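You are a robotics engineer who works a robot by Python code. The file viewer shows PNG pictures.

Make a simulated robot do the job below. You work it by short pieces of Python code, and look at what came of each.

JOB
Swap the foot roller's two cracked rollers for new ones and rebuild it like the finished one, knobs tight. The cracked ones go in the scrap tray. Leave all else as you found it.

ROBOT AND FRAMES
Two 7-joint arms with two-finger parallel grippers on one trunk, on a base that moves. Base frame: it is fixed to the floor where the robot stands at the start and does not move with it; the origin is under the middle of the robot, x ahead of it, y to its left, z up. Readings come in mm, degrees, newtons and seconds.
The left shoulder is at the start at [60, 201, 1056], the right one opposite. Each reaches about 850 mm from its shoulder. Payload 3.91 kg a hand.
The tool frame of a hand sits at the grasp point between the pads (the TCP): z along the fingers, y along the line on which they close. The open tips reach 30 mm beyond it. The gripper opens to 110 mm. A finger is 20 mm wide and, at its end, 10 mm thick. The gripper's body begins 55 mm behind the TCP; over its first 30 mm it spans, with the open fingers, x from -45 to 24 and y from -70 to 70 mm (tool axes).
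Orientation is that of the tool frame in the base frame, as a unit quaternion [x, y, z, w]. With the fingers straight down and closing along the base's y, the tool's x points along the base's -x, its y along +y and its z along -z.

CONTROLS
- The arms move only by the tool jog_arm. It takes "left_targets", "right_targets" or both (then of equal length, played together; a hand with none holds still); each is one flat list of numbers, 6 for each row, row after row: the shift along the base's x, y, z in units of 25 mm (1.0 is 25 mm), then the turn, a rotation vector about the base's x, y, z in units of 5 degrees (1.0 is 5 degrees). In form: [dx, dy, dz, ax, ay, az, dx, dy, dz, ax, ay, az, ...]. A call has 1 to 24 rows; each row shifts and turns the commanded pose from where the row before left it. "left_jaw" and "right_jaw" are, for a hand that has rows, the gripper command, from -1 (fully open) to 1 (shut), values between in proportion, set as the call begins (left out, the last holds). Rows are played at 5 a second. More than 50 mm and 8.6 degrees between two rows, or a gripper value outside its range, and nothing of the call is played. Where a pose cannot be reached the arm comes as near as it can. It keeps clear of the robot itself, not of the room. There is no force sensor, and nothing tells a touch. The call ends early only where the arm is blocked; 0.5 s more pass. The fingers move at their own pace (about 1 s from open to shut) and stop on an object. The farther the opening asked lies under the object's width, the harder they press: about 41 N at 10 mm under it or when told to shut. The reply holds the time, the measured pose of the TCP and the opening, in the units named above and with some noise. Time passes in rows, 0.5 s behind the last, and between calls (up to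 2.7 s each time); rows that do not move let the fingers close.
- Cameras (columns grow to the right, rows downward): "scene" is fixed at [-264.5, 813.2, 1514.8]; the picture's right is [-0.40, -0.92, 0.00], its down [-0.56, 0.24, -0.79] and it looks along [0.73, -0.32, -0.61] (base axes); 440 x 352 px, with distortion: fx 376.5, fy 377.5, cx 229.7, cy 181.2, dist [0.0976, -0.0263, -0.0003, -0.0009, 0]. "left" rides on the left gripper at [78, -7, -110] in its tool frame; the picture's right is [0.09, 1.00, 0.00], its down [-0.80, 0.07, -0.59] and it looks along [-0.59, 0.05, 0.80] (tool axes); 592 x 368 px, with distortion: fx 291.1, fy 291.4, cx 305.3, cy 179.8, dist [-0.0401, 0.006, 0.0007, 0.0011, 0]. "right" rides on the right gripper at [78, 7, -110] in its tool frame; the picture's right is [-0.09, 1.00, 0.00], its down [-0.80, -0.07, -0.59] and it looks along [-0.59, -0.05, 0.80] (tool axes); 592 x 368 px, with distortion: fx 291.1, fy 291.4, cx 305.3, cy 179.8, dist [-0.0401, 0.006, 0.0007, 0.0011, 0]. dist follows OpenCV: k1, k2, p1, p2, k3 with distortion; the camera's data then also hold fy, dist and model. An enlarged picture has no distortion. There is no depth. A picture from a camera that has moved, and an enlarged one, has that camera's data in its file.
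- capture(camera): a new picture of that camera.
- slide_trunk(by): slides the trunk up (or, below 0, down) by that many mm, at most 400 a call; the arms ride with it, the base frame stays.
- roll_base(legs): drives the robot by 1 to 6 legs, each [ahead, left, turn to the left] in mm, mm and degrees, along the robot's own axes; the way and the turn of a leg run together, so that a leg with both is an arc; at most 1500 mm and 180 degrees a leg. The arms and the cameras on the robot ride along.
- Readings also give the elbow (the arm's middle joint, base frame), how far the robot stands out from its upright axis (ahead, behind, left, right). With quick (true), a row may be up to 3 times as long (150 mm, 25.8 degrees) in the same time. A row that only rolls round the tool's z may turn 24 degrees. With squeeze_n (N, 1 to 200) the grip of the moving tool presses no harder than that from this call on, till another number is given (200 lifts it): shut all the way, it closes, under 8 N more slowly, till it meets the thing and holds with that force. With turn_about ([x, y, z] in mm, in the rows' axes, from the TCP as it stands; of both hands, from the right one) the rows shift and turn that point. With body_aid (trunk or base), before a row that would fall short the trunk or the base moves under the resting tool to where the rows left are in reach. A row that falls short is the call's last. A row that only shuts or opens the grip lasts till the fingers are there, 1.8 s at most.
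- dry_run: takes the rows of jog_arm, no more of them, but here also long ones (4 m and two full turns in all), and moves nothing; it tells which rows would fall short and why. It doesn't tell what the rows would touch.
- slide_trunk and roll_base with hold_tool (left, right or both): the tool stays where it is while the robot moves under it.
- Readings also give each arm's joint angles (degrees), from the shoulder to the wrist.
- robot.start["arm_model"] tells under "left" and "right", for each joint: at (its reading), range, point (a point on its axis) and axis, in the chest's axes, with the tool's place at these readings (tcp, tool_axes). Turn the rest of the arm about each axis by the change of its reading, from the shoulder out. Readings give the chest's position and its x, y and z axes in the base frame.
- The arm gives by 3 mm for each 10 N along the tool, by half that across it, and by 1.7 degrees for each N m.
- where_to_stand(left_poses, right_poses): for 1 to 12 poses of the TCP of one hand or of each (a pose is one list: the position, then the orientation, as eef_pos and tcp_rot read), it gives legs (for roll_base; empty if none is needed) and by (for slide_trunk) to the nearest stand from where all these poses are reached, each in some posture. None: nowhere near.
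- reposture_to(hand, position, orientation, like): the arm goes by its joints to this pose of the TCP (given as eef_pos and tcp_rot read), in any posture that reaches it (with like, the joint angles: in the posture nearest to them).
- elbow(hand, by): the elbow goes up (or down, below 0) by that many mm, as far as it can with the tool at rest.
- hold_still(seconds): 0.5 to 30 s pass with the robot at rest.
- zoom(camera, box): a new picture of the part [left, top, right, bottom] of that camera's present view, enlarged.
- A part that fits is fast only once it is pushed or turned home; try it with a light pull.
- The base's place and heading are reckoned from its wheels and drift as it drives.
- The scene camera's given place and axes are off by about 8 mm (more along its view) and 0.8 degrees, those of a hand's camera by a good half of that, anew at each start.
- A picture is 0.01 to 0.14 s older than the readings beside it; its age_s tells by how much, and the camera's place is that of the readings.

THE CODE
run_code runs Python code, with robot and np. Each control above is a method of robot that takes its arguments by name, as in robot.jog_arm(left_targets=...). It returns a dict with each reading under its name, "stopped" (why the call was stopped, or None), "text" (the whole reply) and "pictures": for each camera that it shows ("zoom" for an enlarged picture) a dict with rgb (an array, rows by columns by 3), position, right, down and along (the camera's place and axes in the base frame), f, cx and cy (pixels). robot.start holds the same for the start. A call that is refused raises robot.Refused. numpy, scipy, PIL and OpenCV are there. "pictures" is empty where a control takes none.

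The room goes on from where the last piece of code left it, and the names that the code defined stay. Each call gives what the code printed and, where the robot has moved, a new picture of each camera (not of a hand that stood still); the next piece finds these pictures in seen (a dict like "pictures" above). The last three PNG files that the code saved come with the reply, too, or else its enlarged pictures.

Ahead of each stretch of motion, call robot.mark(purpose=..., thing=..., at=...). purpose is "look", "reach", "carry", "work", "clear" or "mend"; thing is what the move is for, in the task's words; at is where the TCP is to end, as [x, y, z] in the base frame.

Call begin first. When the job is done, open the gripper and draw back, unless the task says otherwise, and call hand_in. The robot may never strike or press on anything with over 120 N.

Request:
begin()

```text
The code runs in /workdir/runs/start0.
t: 0.0
left_eef_pos: [311.0, 368.2, 1127.4]
left_tcp_rot: [0.0, 1.0, -0.001, -0.001]
left_finger_gap: 110.0
left_joint angles: [2.2, -9.4, -9.6, 102.5, -21.4, 83.1, -9.8]
left_elbow: [6.1, 313.9, 1370.0]
right_eef_pos: [376.5, 11.0, 1199.0]
right_tcp_rot: [0.0, 1.0, 0.0, 0.0]
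right_finger_gap: 109.9
right_joint angles: [-60.8, 26.0, -23.6, 75.0, -5.6, 93.6, 38.5]
right_elbow: [130.1, -183.6, 1384.9]
trunk travel left (down, up): [-500.0, 90.0]
robot x, y, heading: [1.5, -2.5, 0.2]
stands out: [429.0, 287.0, 437.0, 295.0]
chest position: [1.1, -0.1, 1056.7]
chest axes: [[1.0, 0.0, -0.001], [0.0, 1.0, -0.0009], [0.001, 0.0009, 1.0]]
at 0 s; pictures: scene, right, left
```

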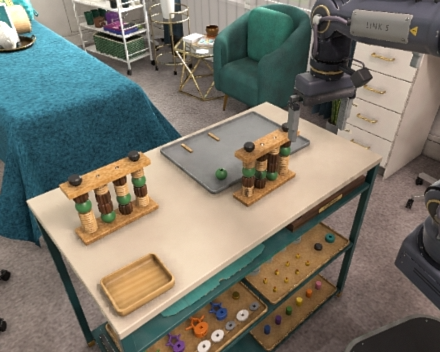

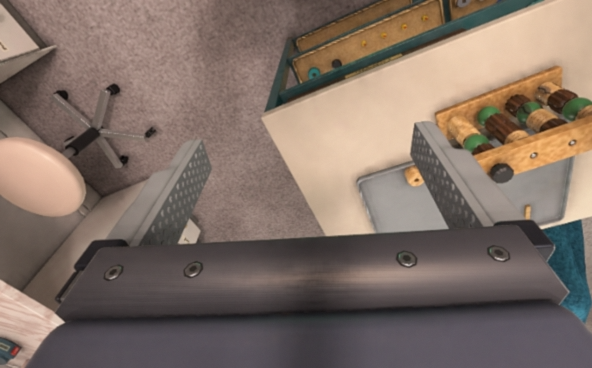

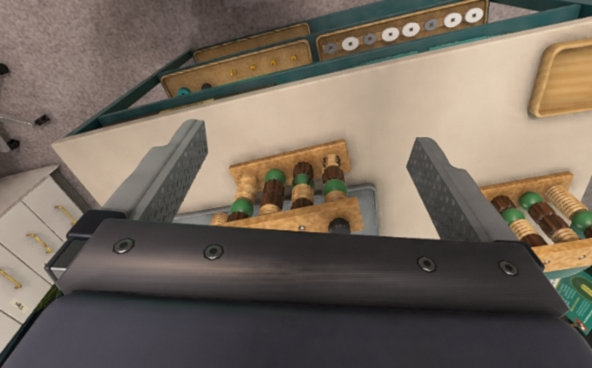

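```python
from PIL import Image
import cv2
print(robot.start.keys())
for k,p in robot.start['pictures'].items():
    print(k,{a:b for a,b in p.items() if a!='rgb'})
def Z(cam,box,name=None):
    r=robot.zoom(camera=cam,box=box)
    p=r['pictures']['zoom']
    if name: Image.fromarray(p['rgb']).save(name)
    return p
z1=Z('scene',[220,115,310,215],'a.png')
z2=Z('scene',[50,140,170,250],'b.png')
z3=Z('scene',[150,100,320,210],'c.png')
print({a:b for a,b in z1.items() if a!='rgb'}, z1['rgb'].shape)
print(robot.start['arm_model'])
```

```text
dict_keys(['stopped', 'text', 't', 'left_eef_pos', 'left_tcp_rot', 'left_finger_gap', 'left_joint angles', 'left_elbow', 'right_eef_pos', 'right_tcp_rot', 'right_finger_gap', 'right_joint angles', 'right_elbow', 'trunk travel left (down, up)', 'robot x, y, heading', 'stands out', 'chest position', 'chest axes', 'pictures', 'arm_model'])
scene {'position': array([-264.5,  813.2, 1514.8]), 'right': array([-0.3974, -0.9177,  0.    ]), 'down': array([-0.5585,  0.2418, -0.7935]), 'along': array([ 0.7282, -0.3153, -0.6086]), 'f': 376.5, 'cx': 229.7, 'cy': 181.2, 'fy': 377.5, 'dist': array([ 0.0976, -0.0263, -0.0003, -0.0009,  0.    ]), 'model': 'radial', 'age_s': 0.041}
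right {'position': array([ 298. ,   17.1, 1310.8]), 'right': array([ 8.810e-02,  9.961e-01, -3.000e-04]), 'down': array([ 0.8003, -0.0706,  0.5954]), 'along': array([ 0.593 , -0.0527, -0.8034]), 'f': 291.1, 'cx': 305.3, 'cy': 179.8, 'fy': 291.4, 'dist': array([-0.0401,  0.006 ,  0.0007,  0.0011,  0.    ]), 'model': 'radial', 'age_s': 0.041}
left {'position': array([ 230.8,  360.6, 1236.6]), 'right': array([-8.670e-02,  9.962e-01, -6.000e-04]), 'down': array([0.8006, 0.07  , 0.5952]), 'along': array([ 0.593 ,  0.0512, -0.8036]), 'f': 291.1, 'cx': 305.3, 'cy': 179.8, 'fy': 291.4, 'dist': array([-0.0401,  0.006 ,  0.0007,  0.0011,  0.    ]), 'model': 'radial', 'age_s': 0.038}
{'position': array([-264.5,  813.2, 1514.8]), 'right': array([-0.3974, -0.9177,  0.    ]), 'down': array([-0.5585,  0.2418, -0.7935]), 'along': array([ 0.7282, -0.3153, -0.6086]), 'f': 1327.0, 'cx': 95.9, 'cy': 231.9, 'age_s': 0.041} (351, 440, 3)
{'left': {'at': [2.16, -9.45, -9.55, 102.46, -21.35, 83.11, -9.76], 'range': [[-129.0, 129.0], [-84.0, 118.0], [-147.0, 147.0], [2.0, 152.0], [-164.0, 164.0], [-115.0, 115.0], [-172.0, 172.0]], 'point': [[59.1, 145.4, -150.8], [58.9, 200.5, 0.5], [42.2, 234.1, 94.6], [3.2, 312.6, 314.4], [100.9, 329.4, 302.6], [308.5, 365.1, 277.4], [308.6, 365.2, 207.4]], 'axis': [[-0.001, 0.3421, 0.9397], [-0.0373, 0.939, -0.3419], [0.1649, -0.3316, -0.9289], [-0.2004, 0.9109, -0.3608], [-0.9786, -0.1683, 0.1186], [-0.1694, 0.9855, 0.0008], [-0.0012, -0.001, 1.0]], 'slides': [False, False, False, False, False, False, False], 'tcp': [308.7, 365.3, 72.4], 'tool_axes': [[-1.0, 0.0001, -0.0012], [0.0001, 1.0, 0.001], [0.0012, 0.001, -1.0]]}, 'right': {'at': [-60.82, 25.97, -23.55, 74.95, -5.55, 93.59, 38.53], 'range': [[-129.0, 129.0], [-84.0, 118.0], [-147.0, 147.0], [2.0, 152.0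], [-164.0, 164.0], [-115.0, 115.0], [-172.0, 172.0]], 'point': [[59.1, -147.0, -151.0], [58.9, -202.3, 0.1], [80.5, -197.2, 99.1], [130.8, -185.4, 330.0], [208.7, -123.3, 336.4], [374.2, 8.7, 350.0], [374.3, 8.7, 280.0]], 'axis': [[0.001, 0.3437, -0.9391], [-0.8732, 0.4579, 0.1667], [0.2125, 0.05, 0.9759], [-0.6253, 0.7744, 0.0965], [0.7803, 0.6221, 0.0642], [-0.6234, 0.7819, -0.0001], [0.0013, 0.001, -1.0]], 'slides': [False, False, False, False, False, False, False], 'tcp': [374.5, 8.9, 145.0], 'tool_axes': [[-1.0, -0.0005, -0.0013], [-0.0005, 1.0, 0.001], [0.0013, 0.001, -1.0]]}}
at 0 s; pictures: a.png, b.png, c.png
```

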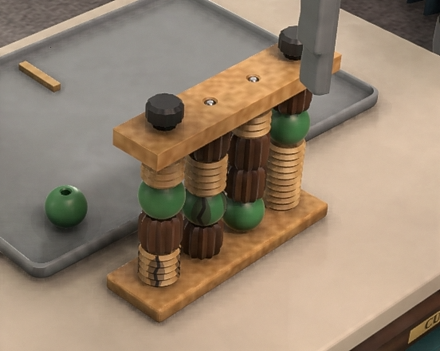

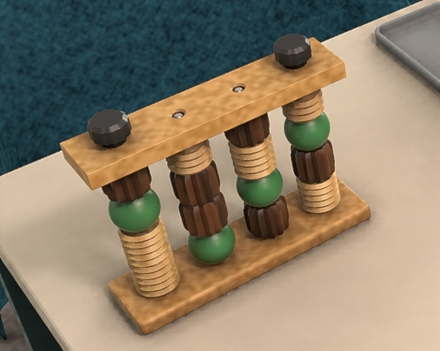

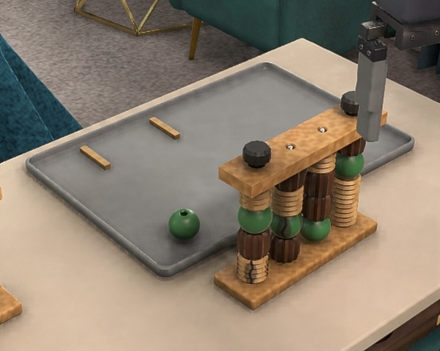

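```python
z4=Z('right',[390,50,592,230],'a.png')
z5=Z('left',[210,125,390,245],'b.png')
z6=Z('left',[470,160,592,280],'c.png')
print(z4['rgb'].shape,z5['rgb'].shape)
```

```text
(373, 592, 3) (373, 592, 3)
at 0 s; pictures: a.png, b.png, c.png
```

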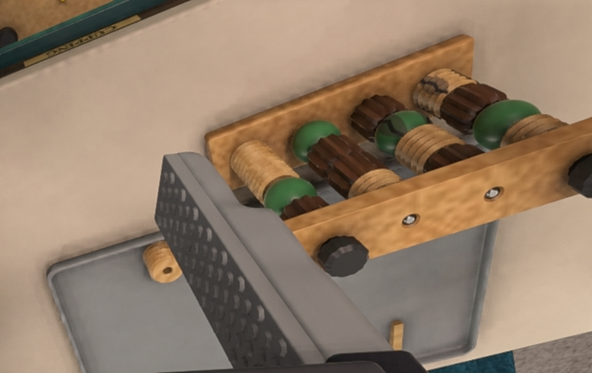

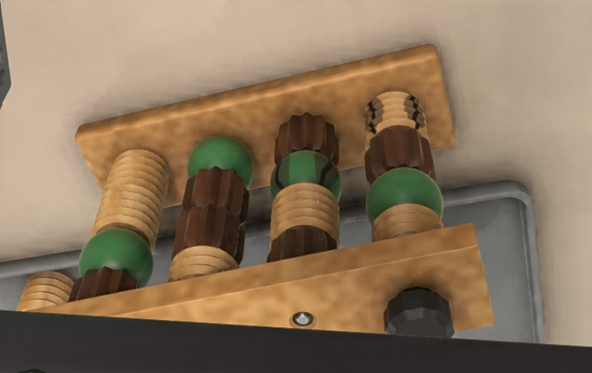

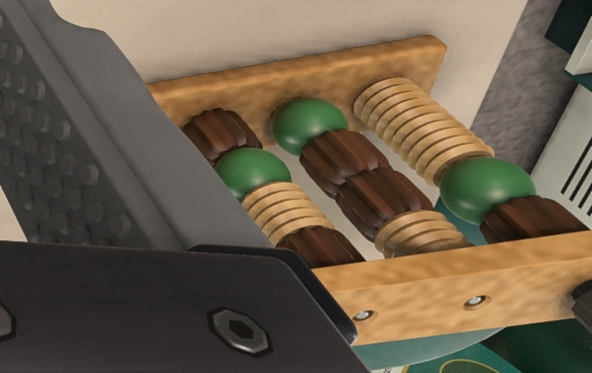

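```python
def big(p,name,s=2):
    im=Image.fromarray(p['rgb']); im=im.resize((im.width*s,im.height*s),Image.BICUBIC); im.save(name)
z7=Z('scene',[228,130,302,205]);big(z7,'a.png')
z8=Z('scene',[58,145,165,245]);big(z8,'b.png')
z9=Z('scene',[60,180,380,352]);big(z9,'c.png')
```

```text
at 0 s; pictures: a.png, b.png, c.png
```

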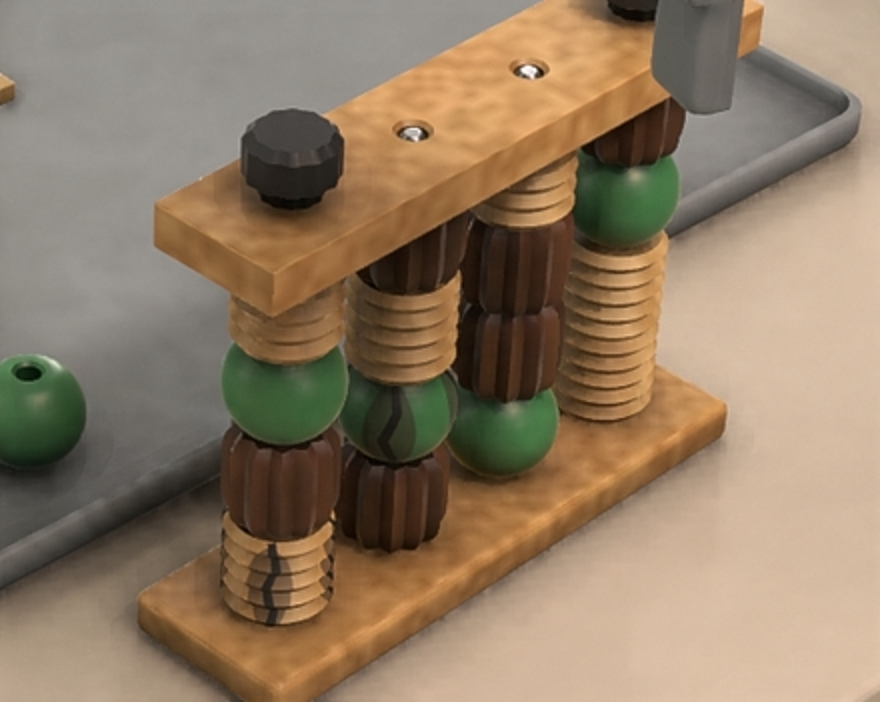

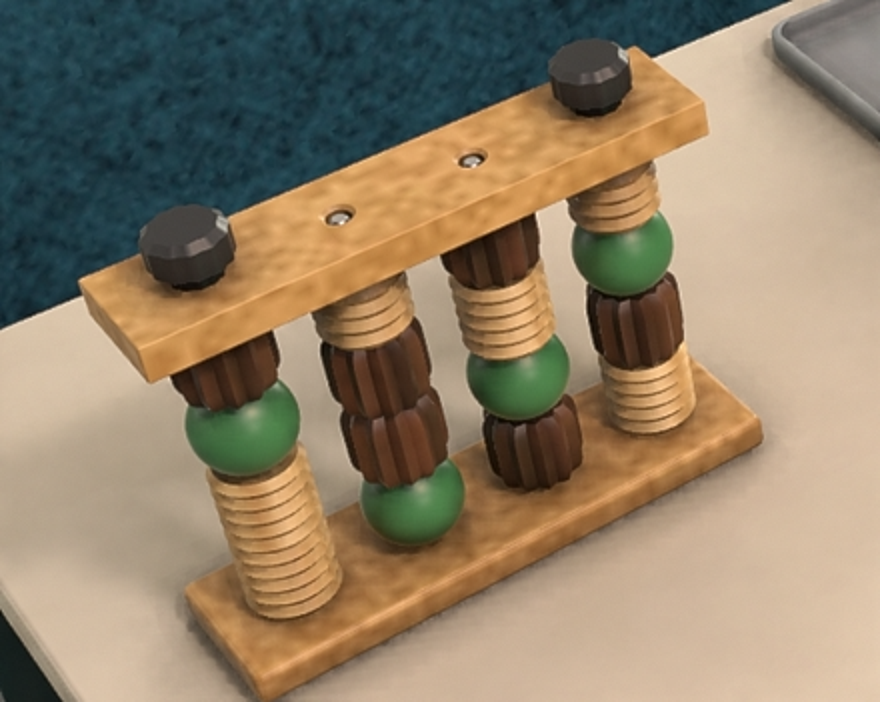

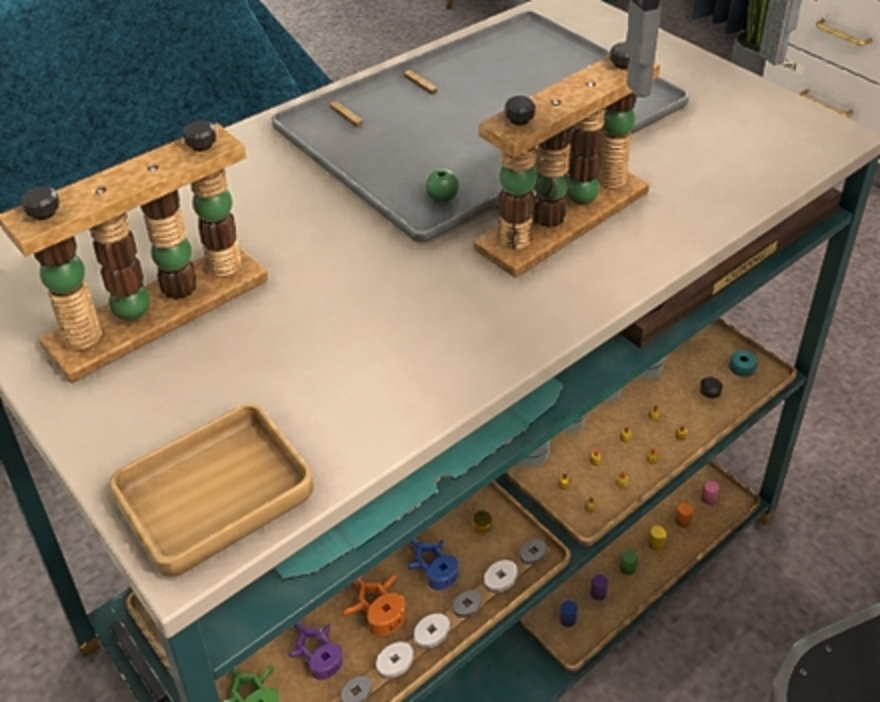

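```python
from scipy.spatial.transform import Rotation as Rot
from scipy.optimize import least_squares
np.set_printoptions(precision=2,suppress=True,linewidth=160)
def camR(p): return np.array([p['right'],p['down'],p['along']],float)
def ray(p,u,v):
    if 'dist' in p and p['dist'] is not None:
        K=np.array([[p['f'],0,p['cx']],[0,p.get('fy',p['f']),p['cy']],[0,0,1]])
        x,y=cv2.undistortPoints(np.array([[[u,v]]],float),K,np.array(p['dist'],float))[0,0]
    else:
        x=(u-p['cx'])/p['f']; y=(v-p['cy'])/p['f']
    d=camR(p).T@np.array([x,y,1.]); return np.array(p['position'],float),d/np.linalg.norm(d)
def proj(p,X):
    X=np.atleast_2d(np.array(X,float)); c=(X-np.array(p['position']))@camR(p).T
    if 'dist' in p and p['dist'] is not None:
        K=np.array([[p['f'],0,p['cx']],[0,p.get('fy',p['f']),p['cy']],[0,0,1]])
        return cv2.projectPoints(c,np.zeros(3),np.zeros(3),K,np.array(p['dist'],float))[0][:,0].squeeze()
    return np.c_[p['cx']+p['f']*c[:,0]/c[:,2],p['cy']+p['f']*c[:,1]/c[:,2]].squeeze()
def tri(*obs):
    A=np.zeros((3,3));b=np.zeros(3);rs=[ray(*o) for o in obs]
    for o,d in rs:
        M=np.eye(3)-np.outer(d,d);A+=M;b+=M@o
    X=np.linalg.solve(A,b)
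    return X,np.array([np.linalg.norm(np.cross(X-o,d)) for o,d in rs])
def onz(p,u,v,z):
    o,d=ray(p,u,v); return o+d*(z-o[2])/d[2]
print('B',tri((z7,413/2,133/2),(z4,493,192),(z5,303,318)))
print('B hands',tri((z4,493,192),(z5,303,318)))
print('C',tri((z7,528/2,71/2),(z4,409,218)))
print('top NL',tri((z7,274/2,273/2),(z5,476,246)))
print('base NL',tri((z7,278/2,683/2),(z4,472,40),(z5,435,50)))
print('base NR',tri((z7,727/2,408/2),(z4,207,138),(z5,76,132)))
print('base NL h',tri((z4,472,40),(z5,435,50)))
print('base NR h',tri((z4,207,138),(z5,76,132)))
S=robot.start['pictures']
print('table corner',tri((S['scene'],383,155),(S['right'],262,117),(S['left'],52,143)))
```

```text
B (array([522.8 , 377.34, 956.08]), array([3.22, 3.29, 4.8 ]))
B hands (array([528.68, 382.31, 949.17]), array([1.9, 1.9]))
C (array([541.1 , 325.64, 957.14]), array([1.02, 1.02]))
top NL (array([465.68, 447.21, 961.63]), array([0.2, 0.2]))
base NL (array([465.88, 443.32, 807.93]), array([2.58, 4.57, 5.66]))
base NR (array([538.81, 242.14, 802.96]), array([4.82, 3.43, 6.71]))
base NL h (array([470.93, 450.08, 796.35]), array([3.48, 3.48]))
base NR h (array([546.36, 245.59, 789.98]), array([1.81, 1.81]))
table corner (array([521.95, -85.46, 791.59]), array([ 9.42,  2.58, 10.69]))
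at 0 s; pictures: none, as the robot has not moved
```

```python
zt=788
for n,uv in dict(tab_NR=(383,155),tab_NL=(120,333),tab_FL=(27,201),tab_FR=(266,102)).items(): print(n,onz(S['scene'],*uv,zt))
for n,uv in dict(trayFL=(26,163),trayFR=(266,61),trayNR=(416,141),trayNL=(164,273),slat1a=(82,148),slat1b=(109,163),slat2a=(151,119),slat2b=(179,133)).items(): print(n,onz(z3,*uv,zt+10))
print('green',onz(z3,184,224,zt+22), tri((z3,184,224),(z7,30/2,410/2)))
for n,uv in dict(a=(110,483),b=(250,404),c=(313,478),d=(168,562)).items(): print('scrap',n,onz(z9,uv[0]/2,uv[1]/2,zt+22))
print('rib new',onz(z4,167,271,zt+38))
for n,uv in dict(trayNR=(47,266),trayFL=(473,352)).items(): print(n,onz(z4,*uv,zt+10))
print('slat',onz(z4,398,322,zt+10))
for n,uv in dict(a=(185,590),b=(265,683),c=(762,425)).items(): print('model',n,onz(z8,uv[0]/2,uv[1]/2,zt+12))
z10=Z('scene',[90,240,185,325]);big(z10,'a.png')
z11=Z('scene',[155,105,265,200]);big(z11,'b.png')
z12=Z('right',[350,140,450,240]);big(z12,'c.png')
```

```text
tab_NR [ 531.12 -104.77  788.  ]
tab_NL [226.09 845.83 788.  ]
tab_FL [ 752.03 1012.93  788.  ]
tab_FR [1058.99   68.54  788.  ]
trayFL [851.58 594.13 798.  ]
trayFR [990.54 166.42 798.  ]
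trayNR [690.91  81.54 798.  ]
trayNL [560.08 509.32 798.  ]
slat1a [857.98 513.42 798.  ]
slat1b [807.2  491.66 798.  ]
slat2a [893.7  398.32 798.  ]
slat2b [841.74 375.96 798.  ]
green [624.06 457.8  810.  ] (array([-264.5,  813.2, 1514.8]), array([0., 0.]))
scrap a [351.49 863.55 810.  ]
scrap b [389.7 737.2 810. ]
scrap c [290.29 709.57 810.  ]
scrap d [258.42 834.09 810.  ]
rib new [677.46 215.69 826.  ]
trayNR [680.95  95.68 798.  ]
trayFL [858.03 617.86 798.  ]
slat [799.15 507.98 798.  ]
model a [560.95 900.65 800.  ]
model b [499.33 878.78 800.  ]
model c [566.67 675.25 800.  ]
at 0 s; pictures: a.png, b.png, c.png
```

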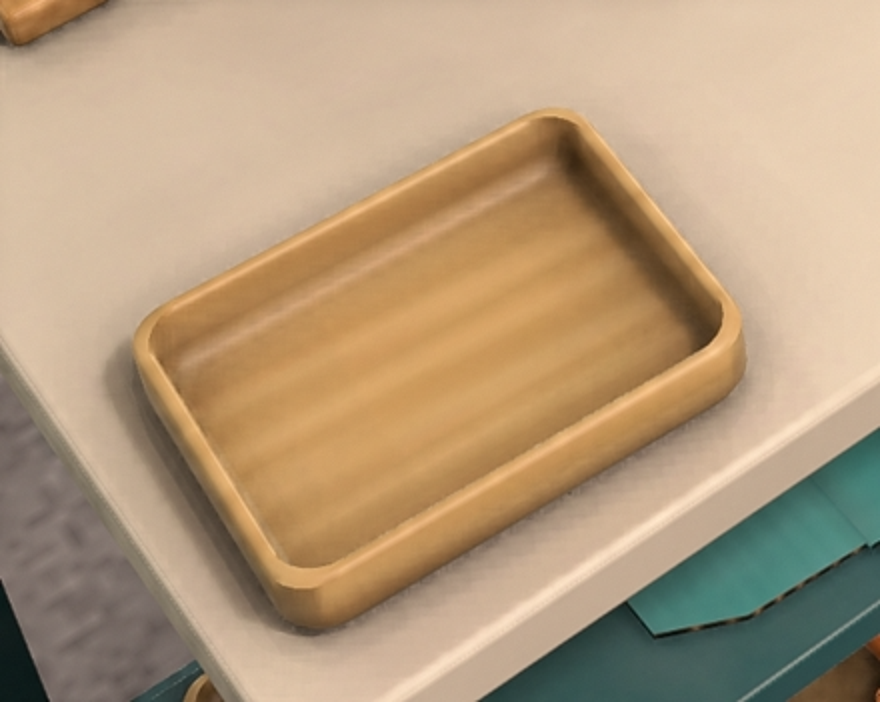

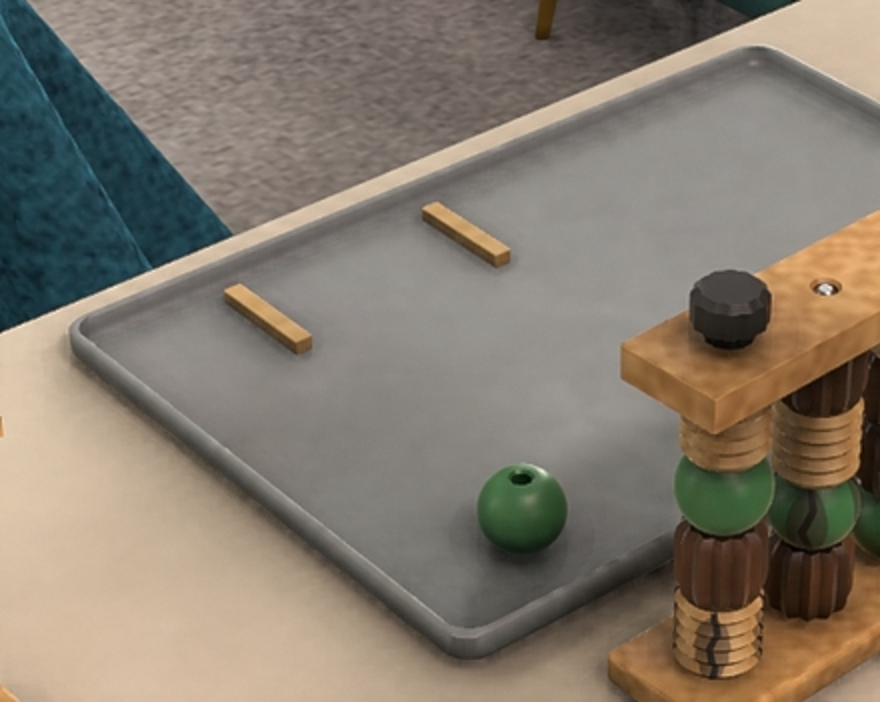

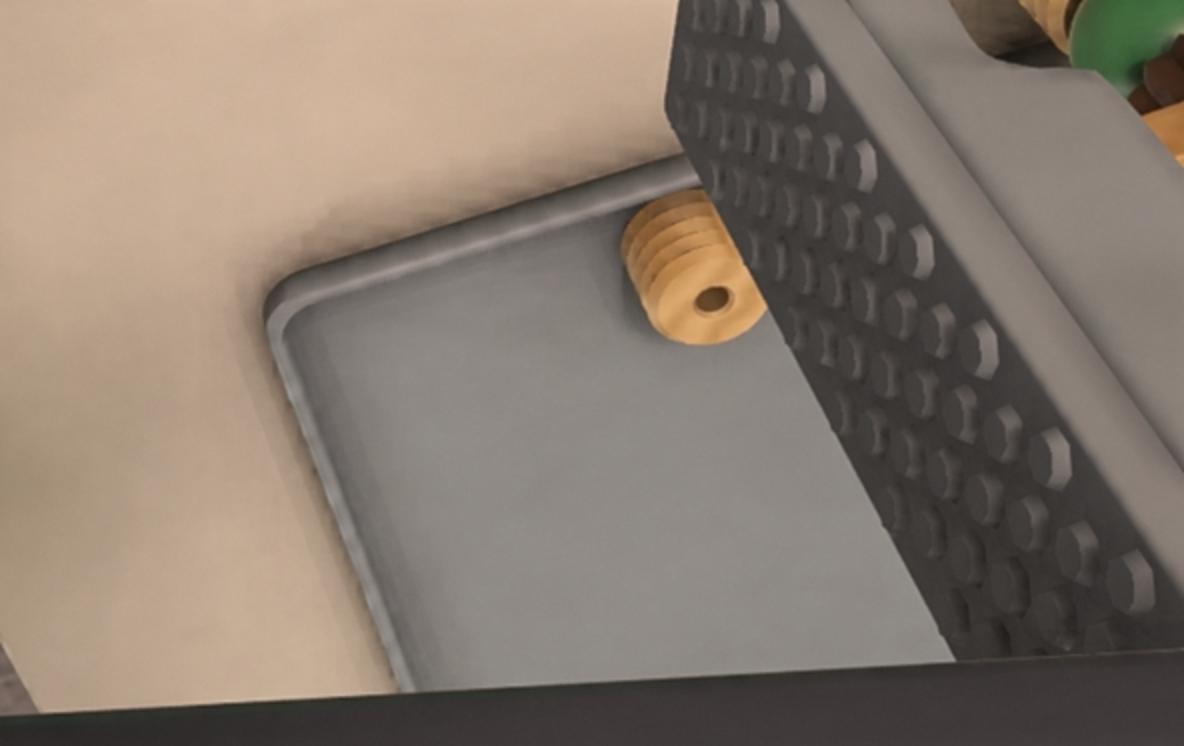

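```python
def depth(p,X): return (np.array(X)-p['position'])@np.array(p['along'])
print(z7['f'],z8['f'],depth(z7,[508,432,887]), depth(z7,[508,432,887])/z7['f']/2)
z13=Z('scene',[275,20,400,150]);big(z13,'a.png')
z14=Z('left',[390,120,592,290]);big(z14,'b.png')
z15=Z('right',[50,120,260,290]);big(z15,'c.png')
```

```text
1768.4 1330.3 1064.80594 0.30106478737842113
at 0 s; pictures: a.png, b.png, c.png
```

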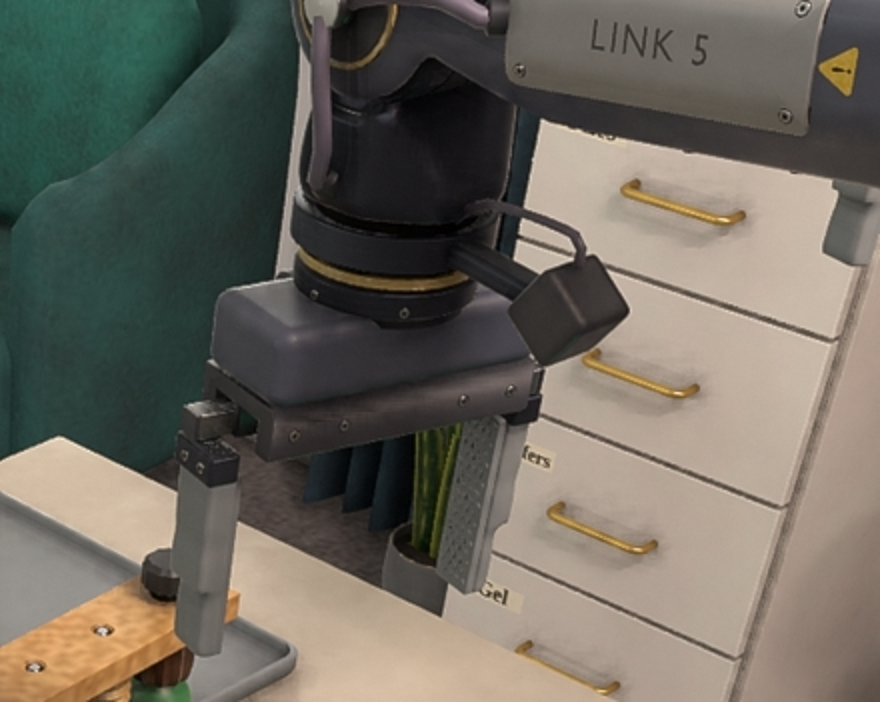

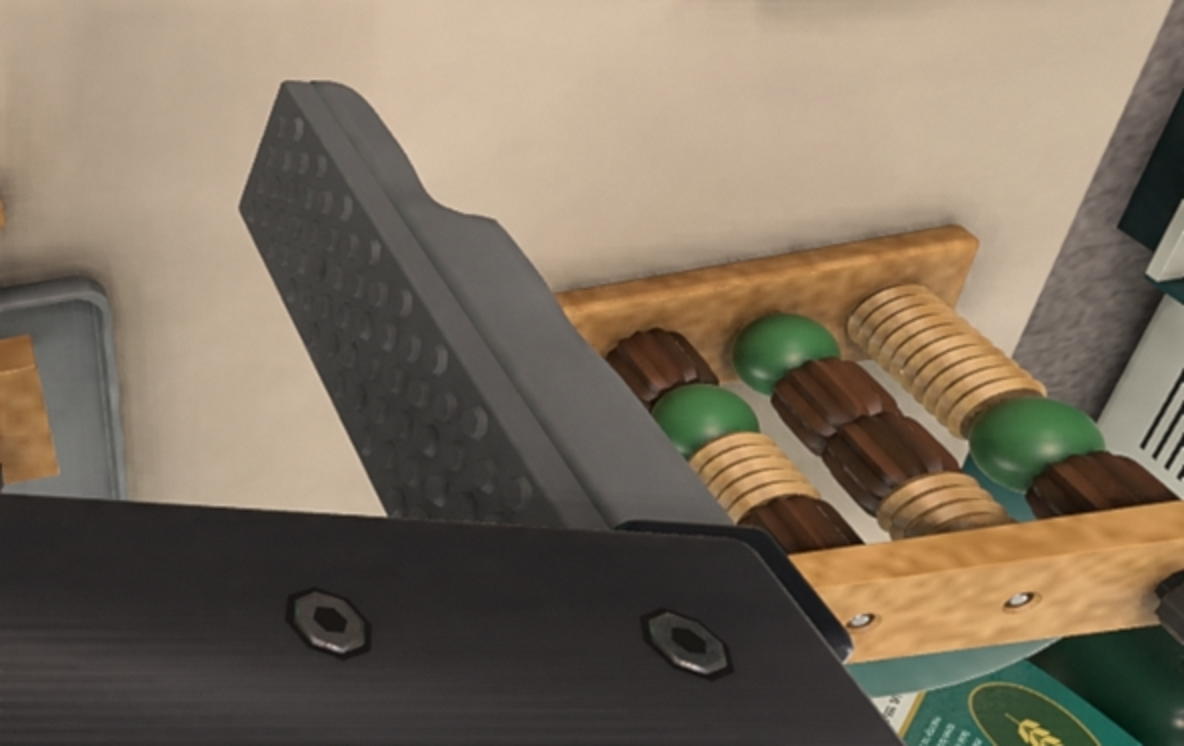

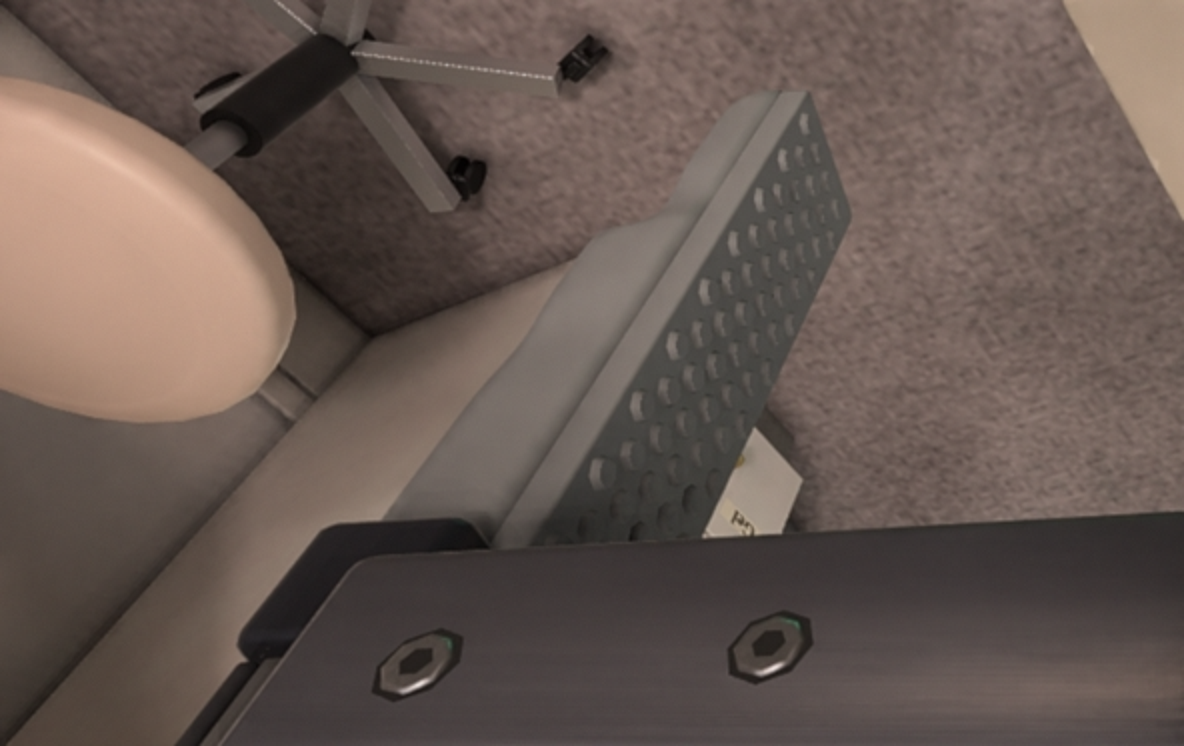

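```python
st=robot.start
def pose(r,h): return np.array(r[h+'_eef_pos'],float), Rot.from_quat(r[h+'_tcp_rot']).as_matrix()
def to_tool(p,r,h):
    t,R=pose(r,h); q=dict(p); q['position']=R.T@(np.array(p['position'])-t)
    for k in ('right','down','along'): q[k]=R.T@np.array(p[k])
    return q
def onplane(p,u,v,n,c):
    o,d=ray(p,u,v); n=np.array(n,float); return o+d*(c-n@o)/(n@d)
q=to_tool(z14,st,'left'); print(q['position'],camR(q))
for uv in [(285,82),(312,80),(360,97),(432,195),(497,220),(560,300),(740,525),(555,525)]: print(uv,onplane(q,uv[0]/2,uv[1]/2,[1,0,0],10))
print(onplane(q,240/2,207/2,[1,0,0],-10))
q=to_tool(z15,st,'right'); print(q['position'],camR(q))
for uv in [(806,91),(780,91),(732,104),(665,212),(592,240),(520,345),(385,520),(530,545)]: print(uv,onplane(q,uv[0]/2,uv[1]/2,[1,0,0],10))
print(onplane(q,852/2,215/2,[1,0,0],-10))

# arm model
AM=st['arm_model']
def fk(h,q):
    m=AM[h]; R=np.eye(3); t=np.zeros(3); pts=[]
    for i in range(7):
        a=np.array(m['axis'][i]); a=a/np.linalg.norm(a); p=np.array(m['point'][i])
        pts.append(R@p+t)
        Ri=Rot.from_rotvec(a*np.radians(q[i]-m['at'][i])).as_matrix()
        t=t+R@(p-Ri@p); R=R@Ri
    return R@np.array(m['tcp'])+t, R@np.array(m['tool_axes']).T, np.array(pts)
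for h in('left','right'): print(fk(h,AM[h]['at'])[:2])
```

```text
[  80.42   -7.82 -109.02] [[ 0.09  1.   -0.  ]
 [-0.8   0.07 -0.6 ]
 [-0.59  0.05  0.8 ]]
(285, 82) [10.   59.85 32.06]
(312, 80) [10.   63.8  33.23]
(360, 97) [10.   68.82 29.51]
(432, 195) [10.   68.82  6.94]
(497, 220) [10.   74.42  2.68]
(560, 300) [ 10.    74.41 -11.5 ]
(740, 525) [ 10.    74.66 -41.06]
(555, 525) [ 10.    58.38 -42.28]
[-10.    60.19  32.91]
[  78.5    6.1 -111.8] [[-0.09  1.    0.  ]
 [-0.8  -0.07 -0.6 ]
 [-0.59 -0.05  0.8 ]]
(806, 91) [ 10.   -54.98  23.05]
(780, 91) [ 10.   -58.43  23.61]
(732, 104) [ 10.   -63.68  21.17]
(665, 212) [ 10.   -62.86  -2.42]
(592, 240) [ 10.   -68.97  -6.82]
(520, 345) [ 10.   -68.41 -23.76]
(385, 520) [ 10.   -69.   -45.12]
(530, 545) [ 10.   -55.34 -48.69]
[-10.   -55.48  25.24]
(array([308.7, 365.3,  72.4]), array([[-1.,  0.,  0.],
       [ 0.,  1.,  0.],
       [-0.,  0., -1.]]))
(array([374.5,   8.9, 145. ]), array([[-1., -0.,  0.],
       [-0.,  1.,  0.],
       [-0.,  0., -1.]]))
at 0 s; pictures: none, as the robot has not moved
```

```python
for i in range(5):
    r=robot.capture(camera='left')
    if i==0: print(r['text'])
    p=r['pictures']['left']
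    print(r.get('t'),r.get('left_eef_pos'),r.get('left_tcp_rot'),p['position'],p['along'],p['right'],r.get('left_joint angles'))
print(z14['position'],z5['position'],z6['position'],S['left']['position'])
```

```text
taken
None None None [ 230.8  360.6 1236.6] [ 0.59  0.05 -0.8 ] [-0.09  1.   -0.  ] None
None None None [ 230.8  360.6 1236.6] [ 0.59  0.05 -0.8 ] [-0.09  1.   -0.  ] None
None None None [ 230.8  360.6 1236.6] [ 0.59  0.05 -0.8 ] [-0.09  1.   -0.  ] None
None None None [ 230.8  360.6 1236.6] [ 0.59  0.05 -0.8 ] [-0.09  1.   -0.  ] None
None None None [ 230.8  360.6 1236.6] [ 0.59  0.05 -0.8 ] [-0.09  1.   -0.  ] None
[ 230.8  360.6 1236.6] [ 230.8  360.6 1236.6] [ 230.8  360.6 1236.6] [ 230.8  360.6 1236.6]
at 0 s; pictures: none, as the robot has not moved
```

```python
TH=np.radians(17.8)
def Rz(d): return Rot.from_euler('z',d,degrees=True).as_matrix()
def T2B(u,v,z): return Rz(17.8)@np.array([u,v,z],float)
def B2T(X): return Rz(-17.8)@np.array(X,float)
def ori(head,tilt):
    # fingers point along heading (deg, base frame), tilted down by tilt; camera on the upper side (tilt 90: camera ahead)
    h=np.radians(head);t=np.radians(tilt)
    z=np.array([np.cos(h)*np.cos(t),np.sin(h)*np.cos(t),-np.sin(t)])
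    x=np.array([np.cos(h)*np.sin(t),np.sin(h)*np.sin(t),np.cos(t)])
    return np.c_[x,np.cross(z,x),z]
def ik(h,P,R,q0,w=0.02):
    rg=np.array(AM[h]['range'])
    def f(q):
        p,Rr,_=fk(h,q); return np.r_[p-P,200*Rot.from_matrix(Rr@R.T).as_rotvec(),w*(q-q0)]
    s=least_squares(f,np.clip(q0,rg[:,0]+1,rg[:,1]-1),bounds=(rg[:,0],rg[:,1]))
    return s.x,np.linalg.norm(s.fun[:6])
def test(u0,v0,zc=1056):
    L=[('knobA',(615,256,990),ori(180,90)),('knobD',(615,90,990),ori(180,90)),
       ('A1',(601,256,832),ori(0,40)),('Atop',(601,256,1010),ori(0,40)),('B2',(603,208,865),ori(-25,40)),
       ('park',(680,420,817),ori(-25,40)),('park2',(580,420,817),ori(-25,40)),('scrap',(540,635,830),ori(45,40)),
       ('green',(729,258,819),ori(-70,40)),('rib',(698,-8,819),ori(25,40))]
    q0=np.array(AM['left']['at'])
    for n,p,R in L:
        best=None
        for j7 in (-120,0,120):
            qq=q0.copy();qq[6]=j7
            q,e=ik('left',np.array(p)-[u0,v0,zc],R,qq)
            if best is None or e+0.002*np.abs(q-q0)[:6].sum()<best[2]: best=(q,e,e+0.002*np.abs(q-q0)[:6].sum())
        q,e,_=best
        print(n,q.round(),round(e,1),(fk('left',q)[2][3]+[u0,v0,zc]).round())
    q0=np.array(AM['right']['at'])
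    for n,p,R in [('bar',(615,75,943),ori(90,0)),('barpark',(600,-280,1020),ori(20,0))]:
        for j7 in (-120,0,120):
            qq=q0.copy();qq[6]=j7
            q,e=ik('right',np.array(p)-[u0,v0,zc],R,qq)
            print(n,q.round(),round(e,1),(fk('right',q)[2][3]+[u0,v0,zc]).round())
print(ori(180,90))
test(80,70)
```

```text
[[-1.  0. -0.]
 [ 0.  1.  0.]
 [ 0.  0. -1.]]
knobA [-10.  37.  -4.  81. -19.  66.  15.] 0.0 [ 340.  331. 1322.]
knobD [-26.  49.  -3.  72. -17.  69.  32.] 0.0 [ 366.  243. 1305.]
A1 [  0.  50.  -4. 121.  13. -44. 156.] 0.0 [ 399.  346. 1259.]
Atop [  11.   21.   22.  122. -116.   29.  -76.] 0.1 [ 257.  401. 1345.]
B2 [ 13.  44.  10. 120.  -8. -27. 147.] 0.0 [ 369.  403. 1266.]
park [ 57.  59.  40.  88. -10.   7. 113.] 0.0 [ 298.  558. 1136.]
park2 [ 27.  44. -15. 108. 103.  39.  20.] 0.0 [ 349.  455. 1246.]
scrap [  12.   49.  -42.  105.   -8.  -30. -157.] 0.0 [ 389.  398. 1244.]
green [18. 67.  3. 60. 37. 52. 67.] 0.0 [ 434.  408. 1148.]
rib [-39.  83.  -9.  64. -79.  51. -61.] 0.0 [ 398.   85. 1168.]
bar [  -2.   64.   -9.   82.  -99.  -82. -146.] 0.0 [ 442. -175. 1199.]
bar [-2. 64. -9. 82. 81. 82. 34.] 0.0 [ 442. -176. 1199.]
bar [ 2. 64. -3. 82. 77. 78. 35.] 0.0 [ 441. -196. 1193.]
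barpark [  16.   32.  -28.  116.  -61.  -78. -161.] 0.0 [ 311. -278. 1308.]
barpark [  94.   78.   89.  116. -146.    3. -132.] 0.0 [ 118. -467. 1011.]
barpark [-86. -75. -92. 115. -21.  -2. 105.] 0.0 [ 119. -468. 1023.]
at 0 s; pictures: none, as the robot has not moved
```

```python
LOG=[]
def rec(r,tag=''):
    LOG.append((tag,r)); 
    print(tag,'t',r['t'],'stopped',r['stopped'])
    for h in('left','right'):
        print(' ',h,r[h+'_eef_pos'],r[h+'_tcp_rot'],'gap',r[h+'_finger_gap'],'q',r[h+'_joint angles'])
    return r
robot.mark(purpose='reach',thing='foot roller',at=[240,540,1127])
r=rec(robot.roll_base(legs=[[67,84,17.6]]),'base')
print(r['text'])
for k,p in r['pictures'].items(): print(k,p['position'],p['along'])
```

```text
base t 1.7 stopped None
  left [236.1, 536.2, 1126.2] [-0.155, 0.988, -0.001, 0.0] gap 110.0 q [2.2, -9.3, -9.6, 102.4, -21.3, 83.1, -9.8]
  right [408.5, 218.3, 1200.5] [-0.155, 0.988, -0.001, -0.001] gap 109.9 q [-60.8, 26.0, -23.5, 74.8, -5.5, 93.7, 38.5]
t: 1.7
left_eef_pos: [236.1, 536.2, 1126.2]
left_tcp_rot: [-0.155, 0.988, -0.001, 0.0]
left_finger_gap: 110.0
left_joint angles: [2.2, -9.3, -9.6, 102.4, -21.3, 83.1, -9.8]
left_elbow: [-37.2, 392.2, 1369.3]
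right_eef_pos: [408.5, 218.3, 1200.5]
right_tcp_rot: [-0.155, 0.988, -0.001, -0.001]
right_finger_gap: 109.9
right_joint angles: [-60.8, 26.0, -23.5, 74.8, -5.5, 93.7, 38.5]
right_elbow: [233.7, -43.9, 1384.7]
trunk travel left (down, up): [-500.0, 90.0]
robot x, y, heading: [50.9, 91.2, 17.8]
stands out: [430.0, 287.0, 438.0, 295.0]
chest position: [53.7, 93.4, 1055.8]
chest axes: [[0.952, 0.3061, -0.0012], [-0.3061, 0.952, -0.0011], [0.0008, 0.0014, 1.0]]
at 2 s; pictures: scene, right, left
```

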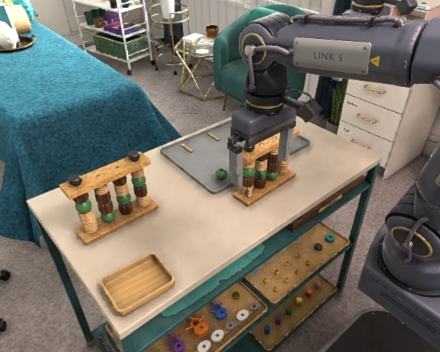

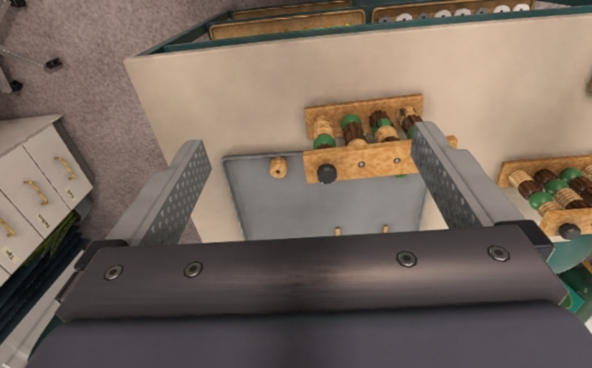

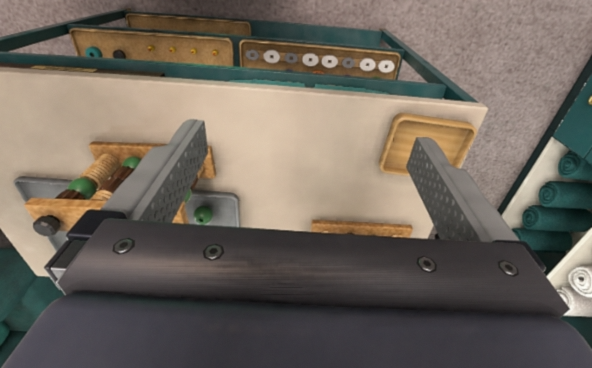

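```python
r1=r
for k,p in seen.items(): print(k,p['position'],p['along'],p['right'])
y1=Z('right',[290,85,470,197]);big(y1,'a.png')
y2=Z('left',[10,125,250,274]);big(y2,'b.png')
y3=Z('right',[160,115,300,202]);big(y3,'c.png')
print(y1['position'],y2['position'])
for h,p in(('right',y1),('left',y2)):
    q=to_tool(p,r1,h); print(q['position'],camR(q))
```

```text
scene [-264.5  813.2 1514.8] [ 0.73 -0.32 -0.61] [-0.4  -0.92  0.  ]
right [ 331.2  200.5 1311.4] [ 0.58  0.13 -0.81] [-0.22  0.98 -0.  ]
left [ 164.7  507.3 1235.7] [ 0.55  0.23 -0.81] [-0.39  0.92 -0.  ]
[ 331.2  200.5 1311.4] [ 164.7  507.3 1235.7]
[  79.29    6.54 -110.73] [[-0.09  1.    0.  ]
 [-0.8  -0.07 -0.59]
 [-0.59 -0.05  0.81]]
[  76.85   -5.86 -109.46] [[ 0.09  1.    0.  ]
 [-0.8   0.07 -0.59]
 [-0.59  0.05  0.81]]
at 2 s; pictures: a.png, b.png, c.png
```

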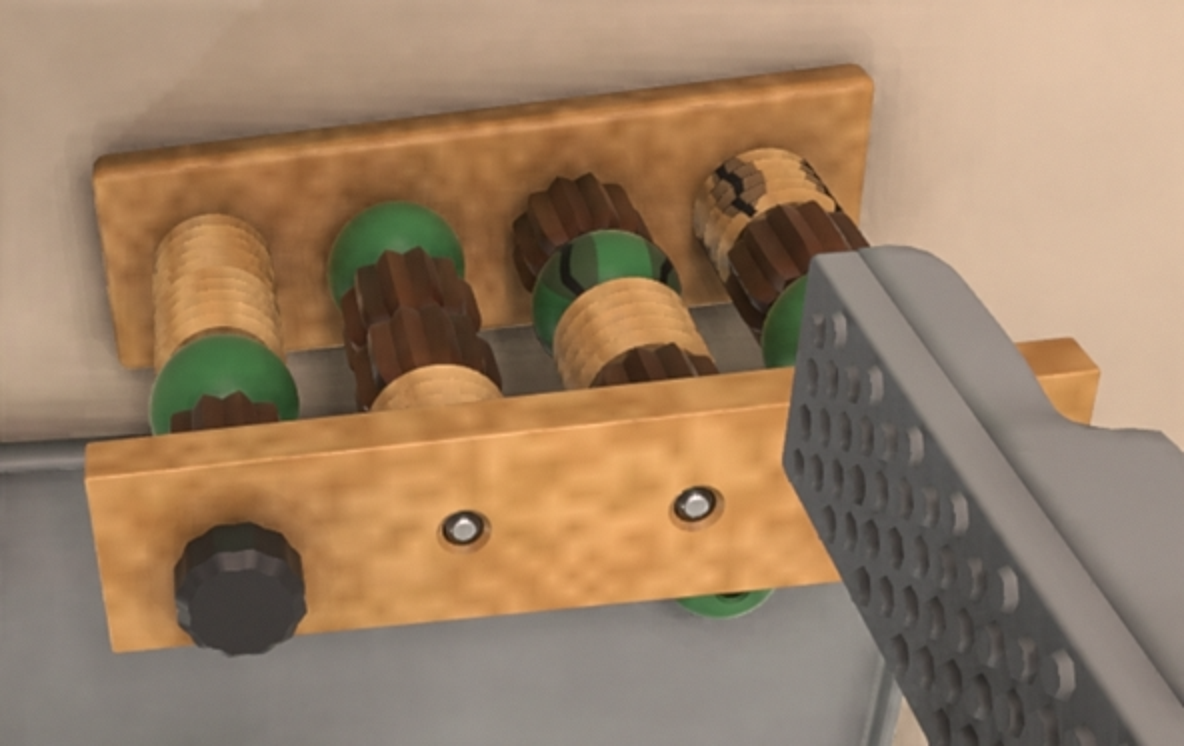

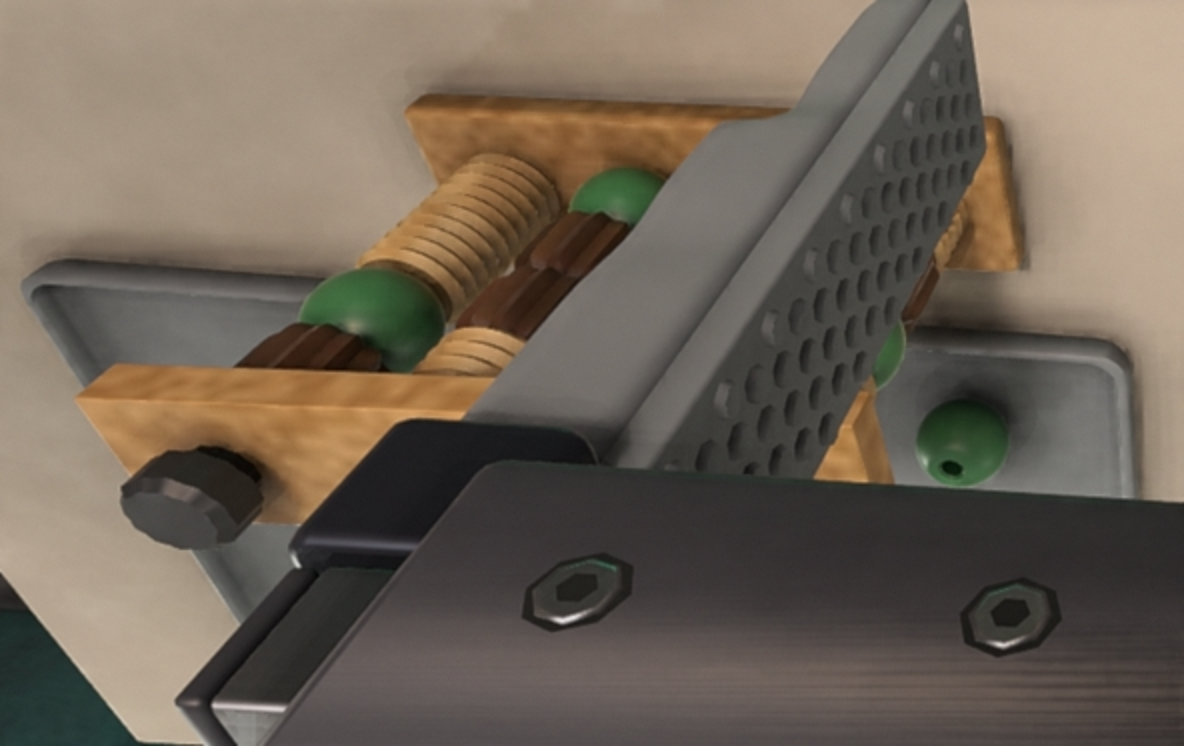

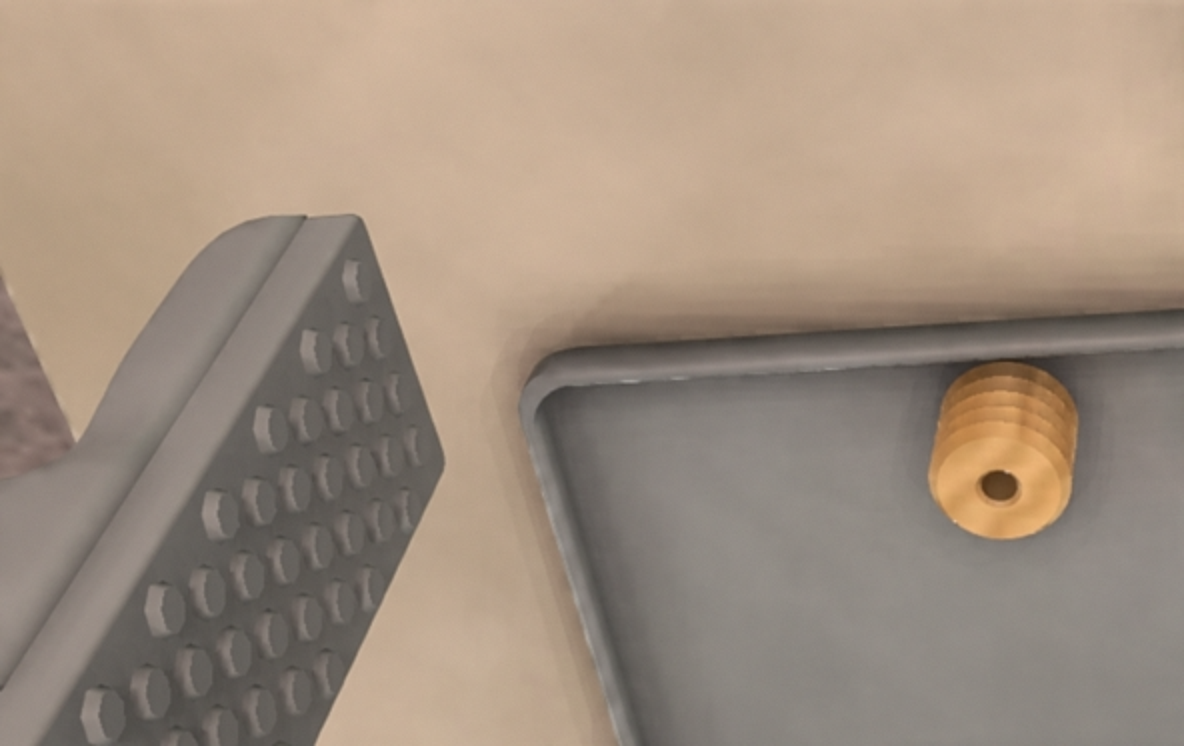

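```python
def grid(p,s=2,step=50,pts=None):
    im=cv2.resize(p['rgb'],None,fx=s,fy=s,interpolation=cv2.INTER_CUBIC)
    return im
f1=Z('left',[160,105,258,166]);f2=Z('left',[375,125,473,186]);f3=Z('right',[155,125,253,186]);f4=Z('right',[375,110,473,171])
Image.fromarray(np.vstack([np.hstack([f1['rgb'],f2['rgb']]),np.hstack([f3['rgb'],f4['rgb']])])).save('a.png')
print(f1['rgb'].shape,f1['f'],f1['cx'],f1['cy'])
```

```text
(373, 592, 3) 1721.9 872.3 451.8
at 2 s; pictures: a.png
```

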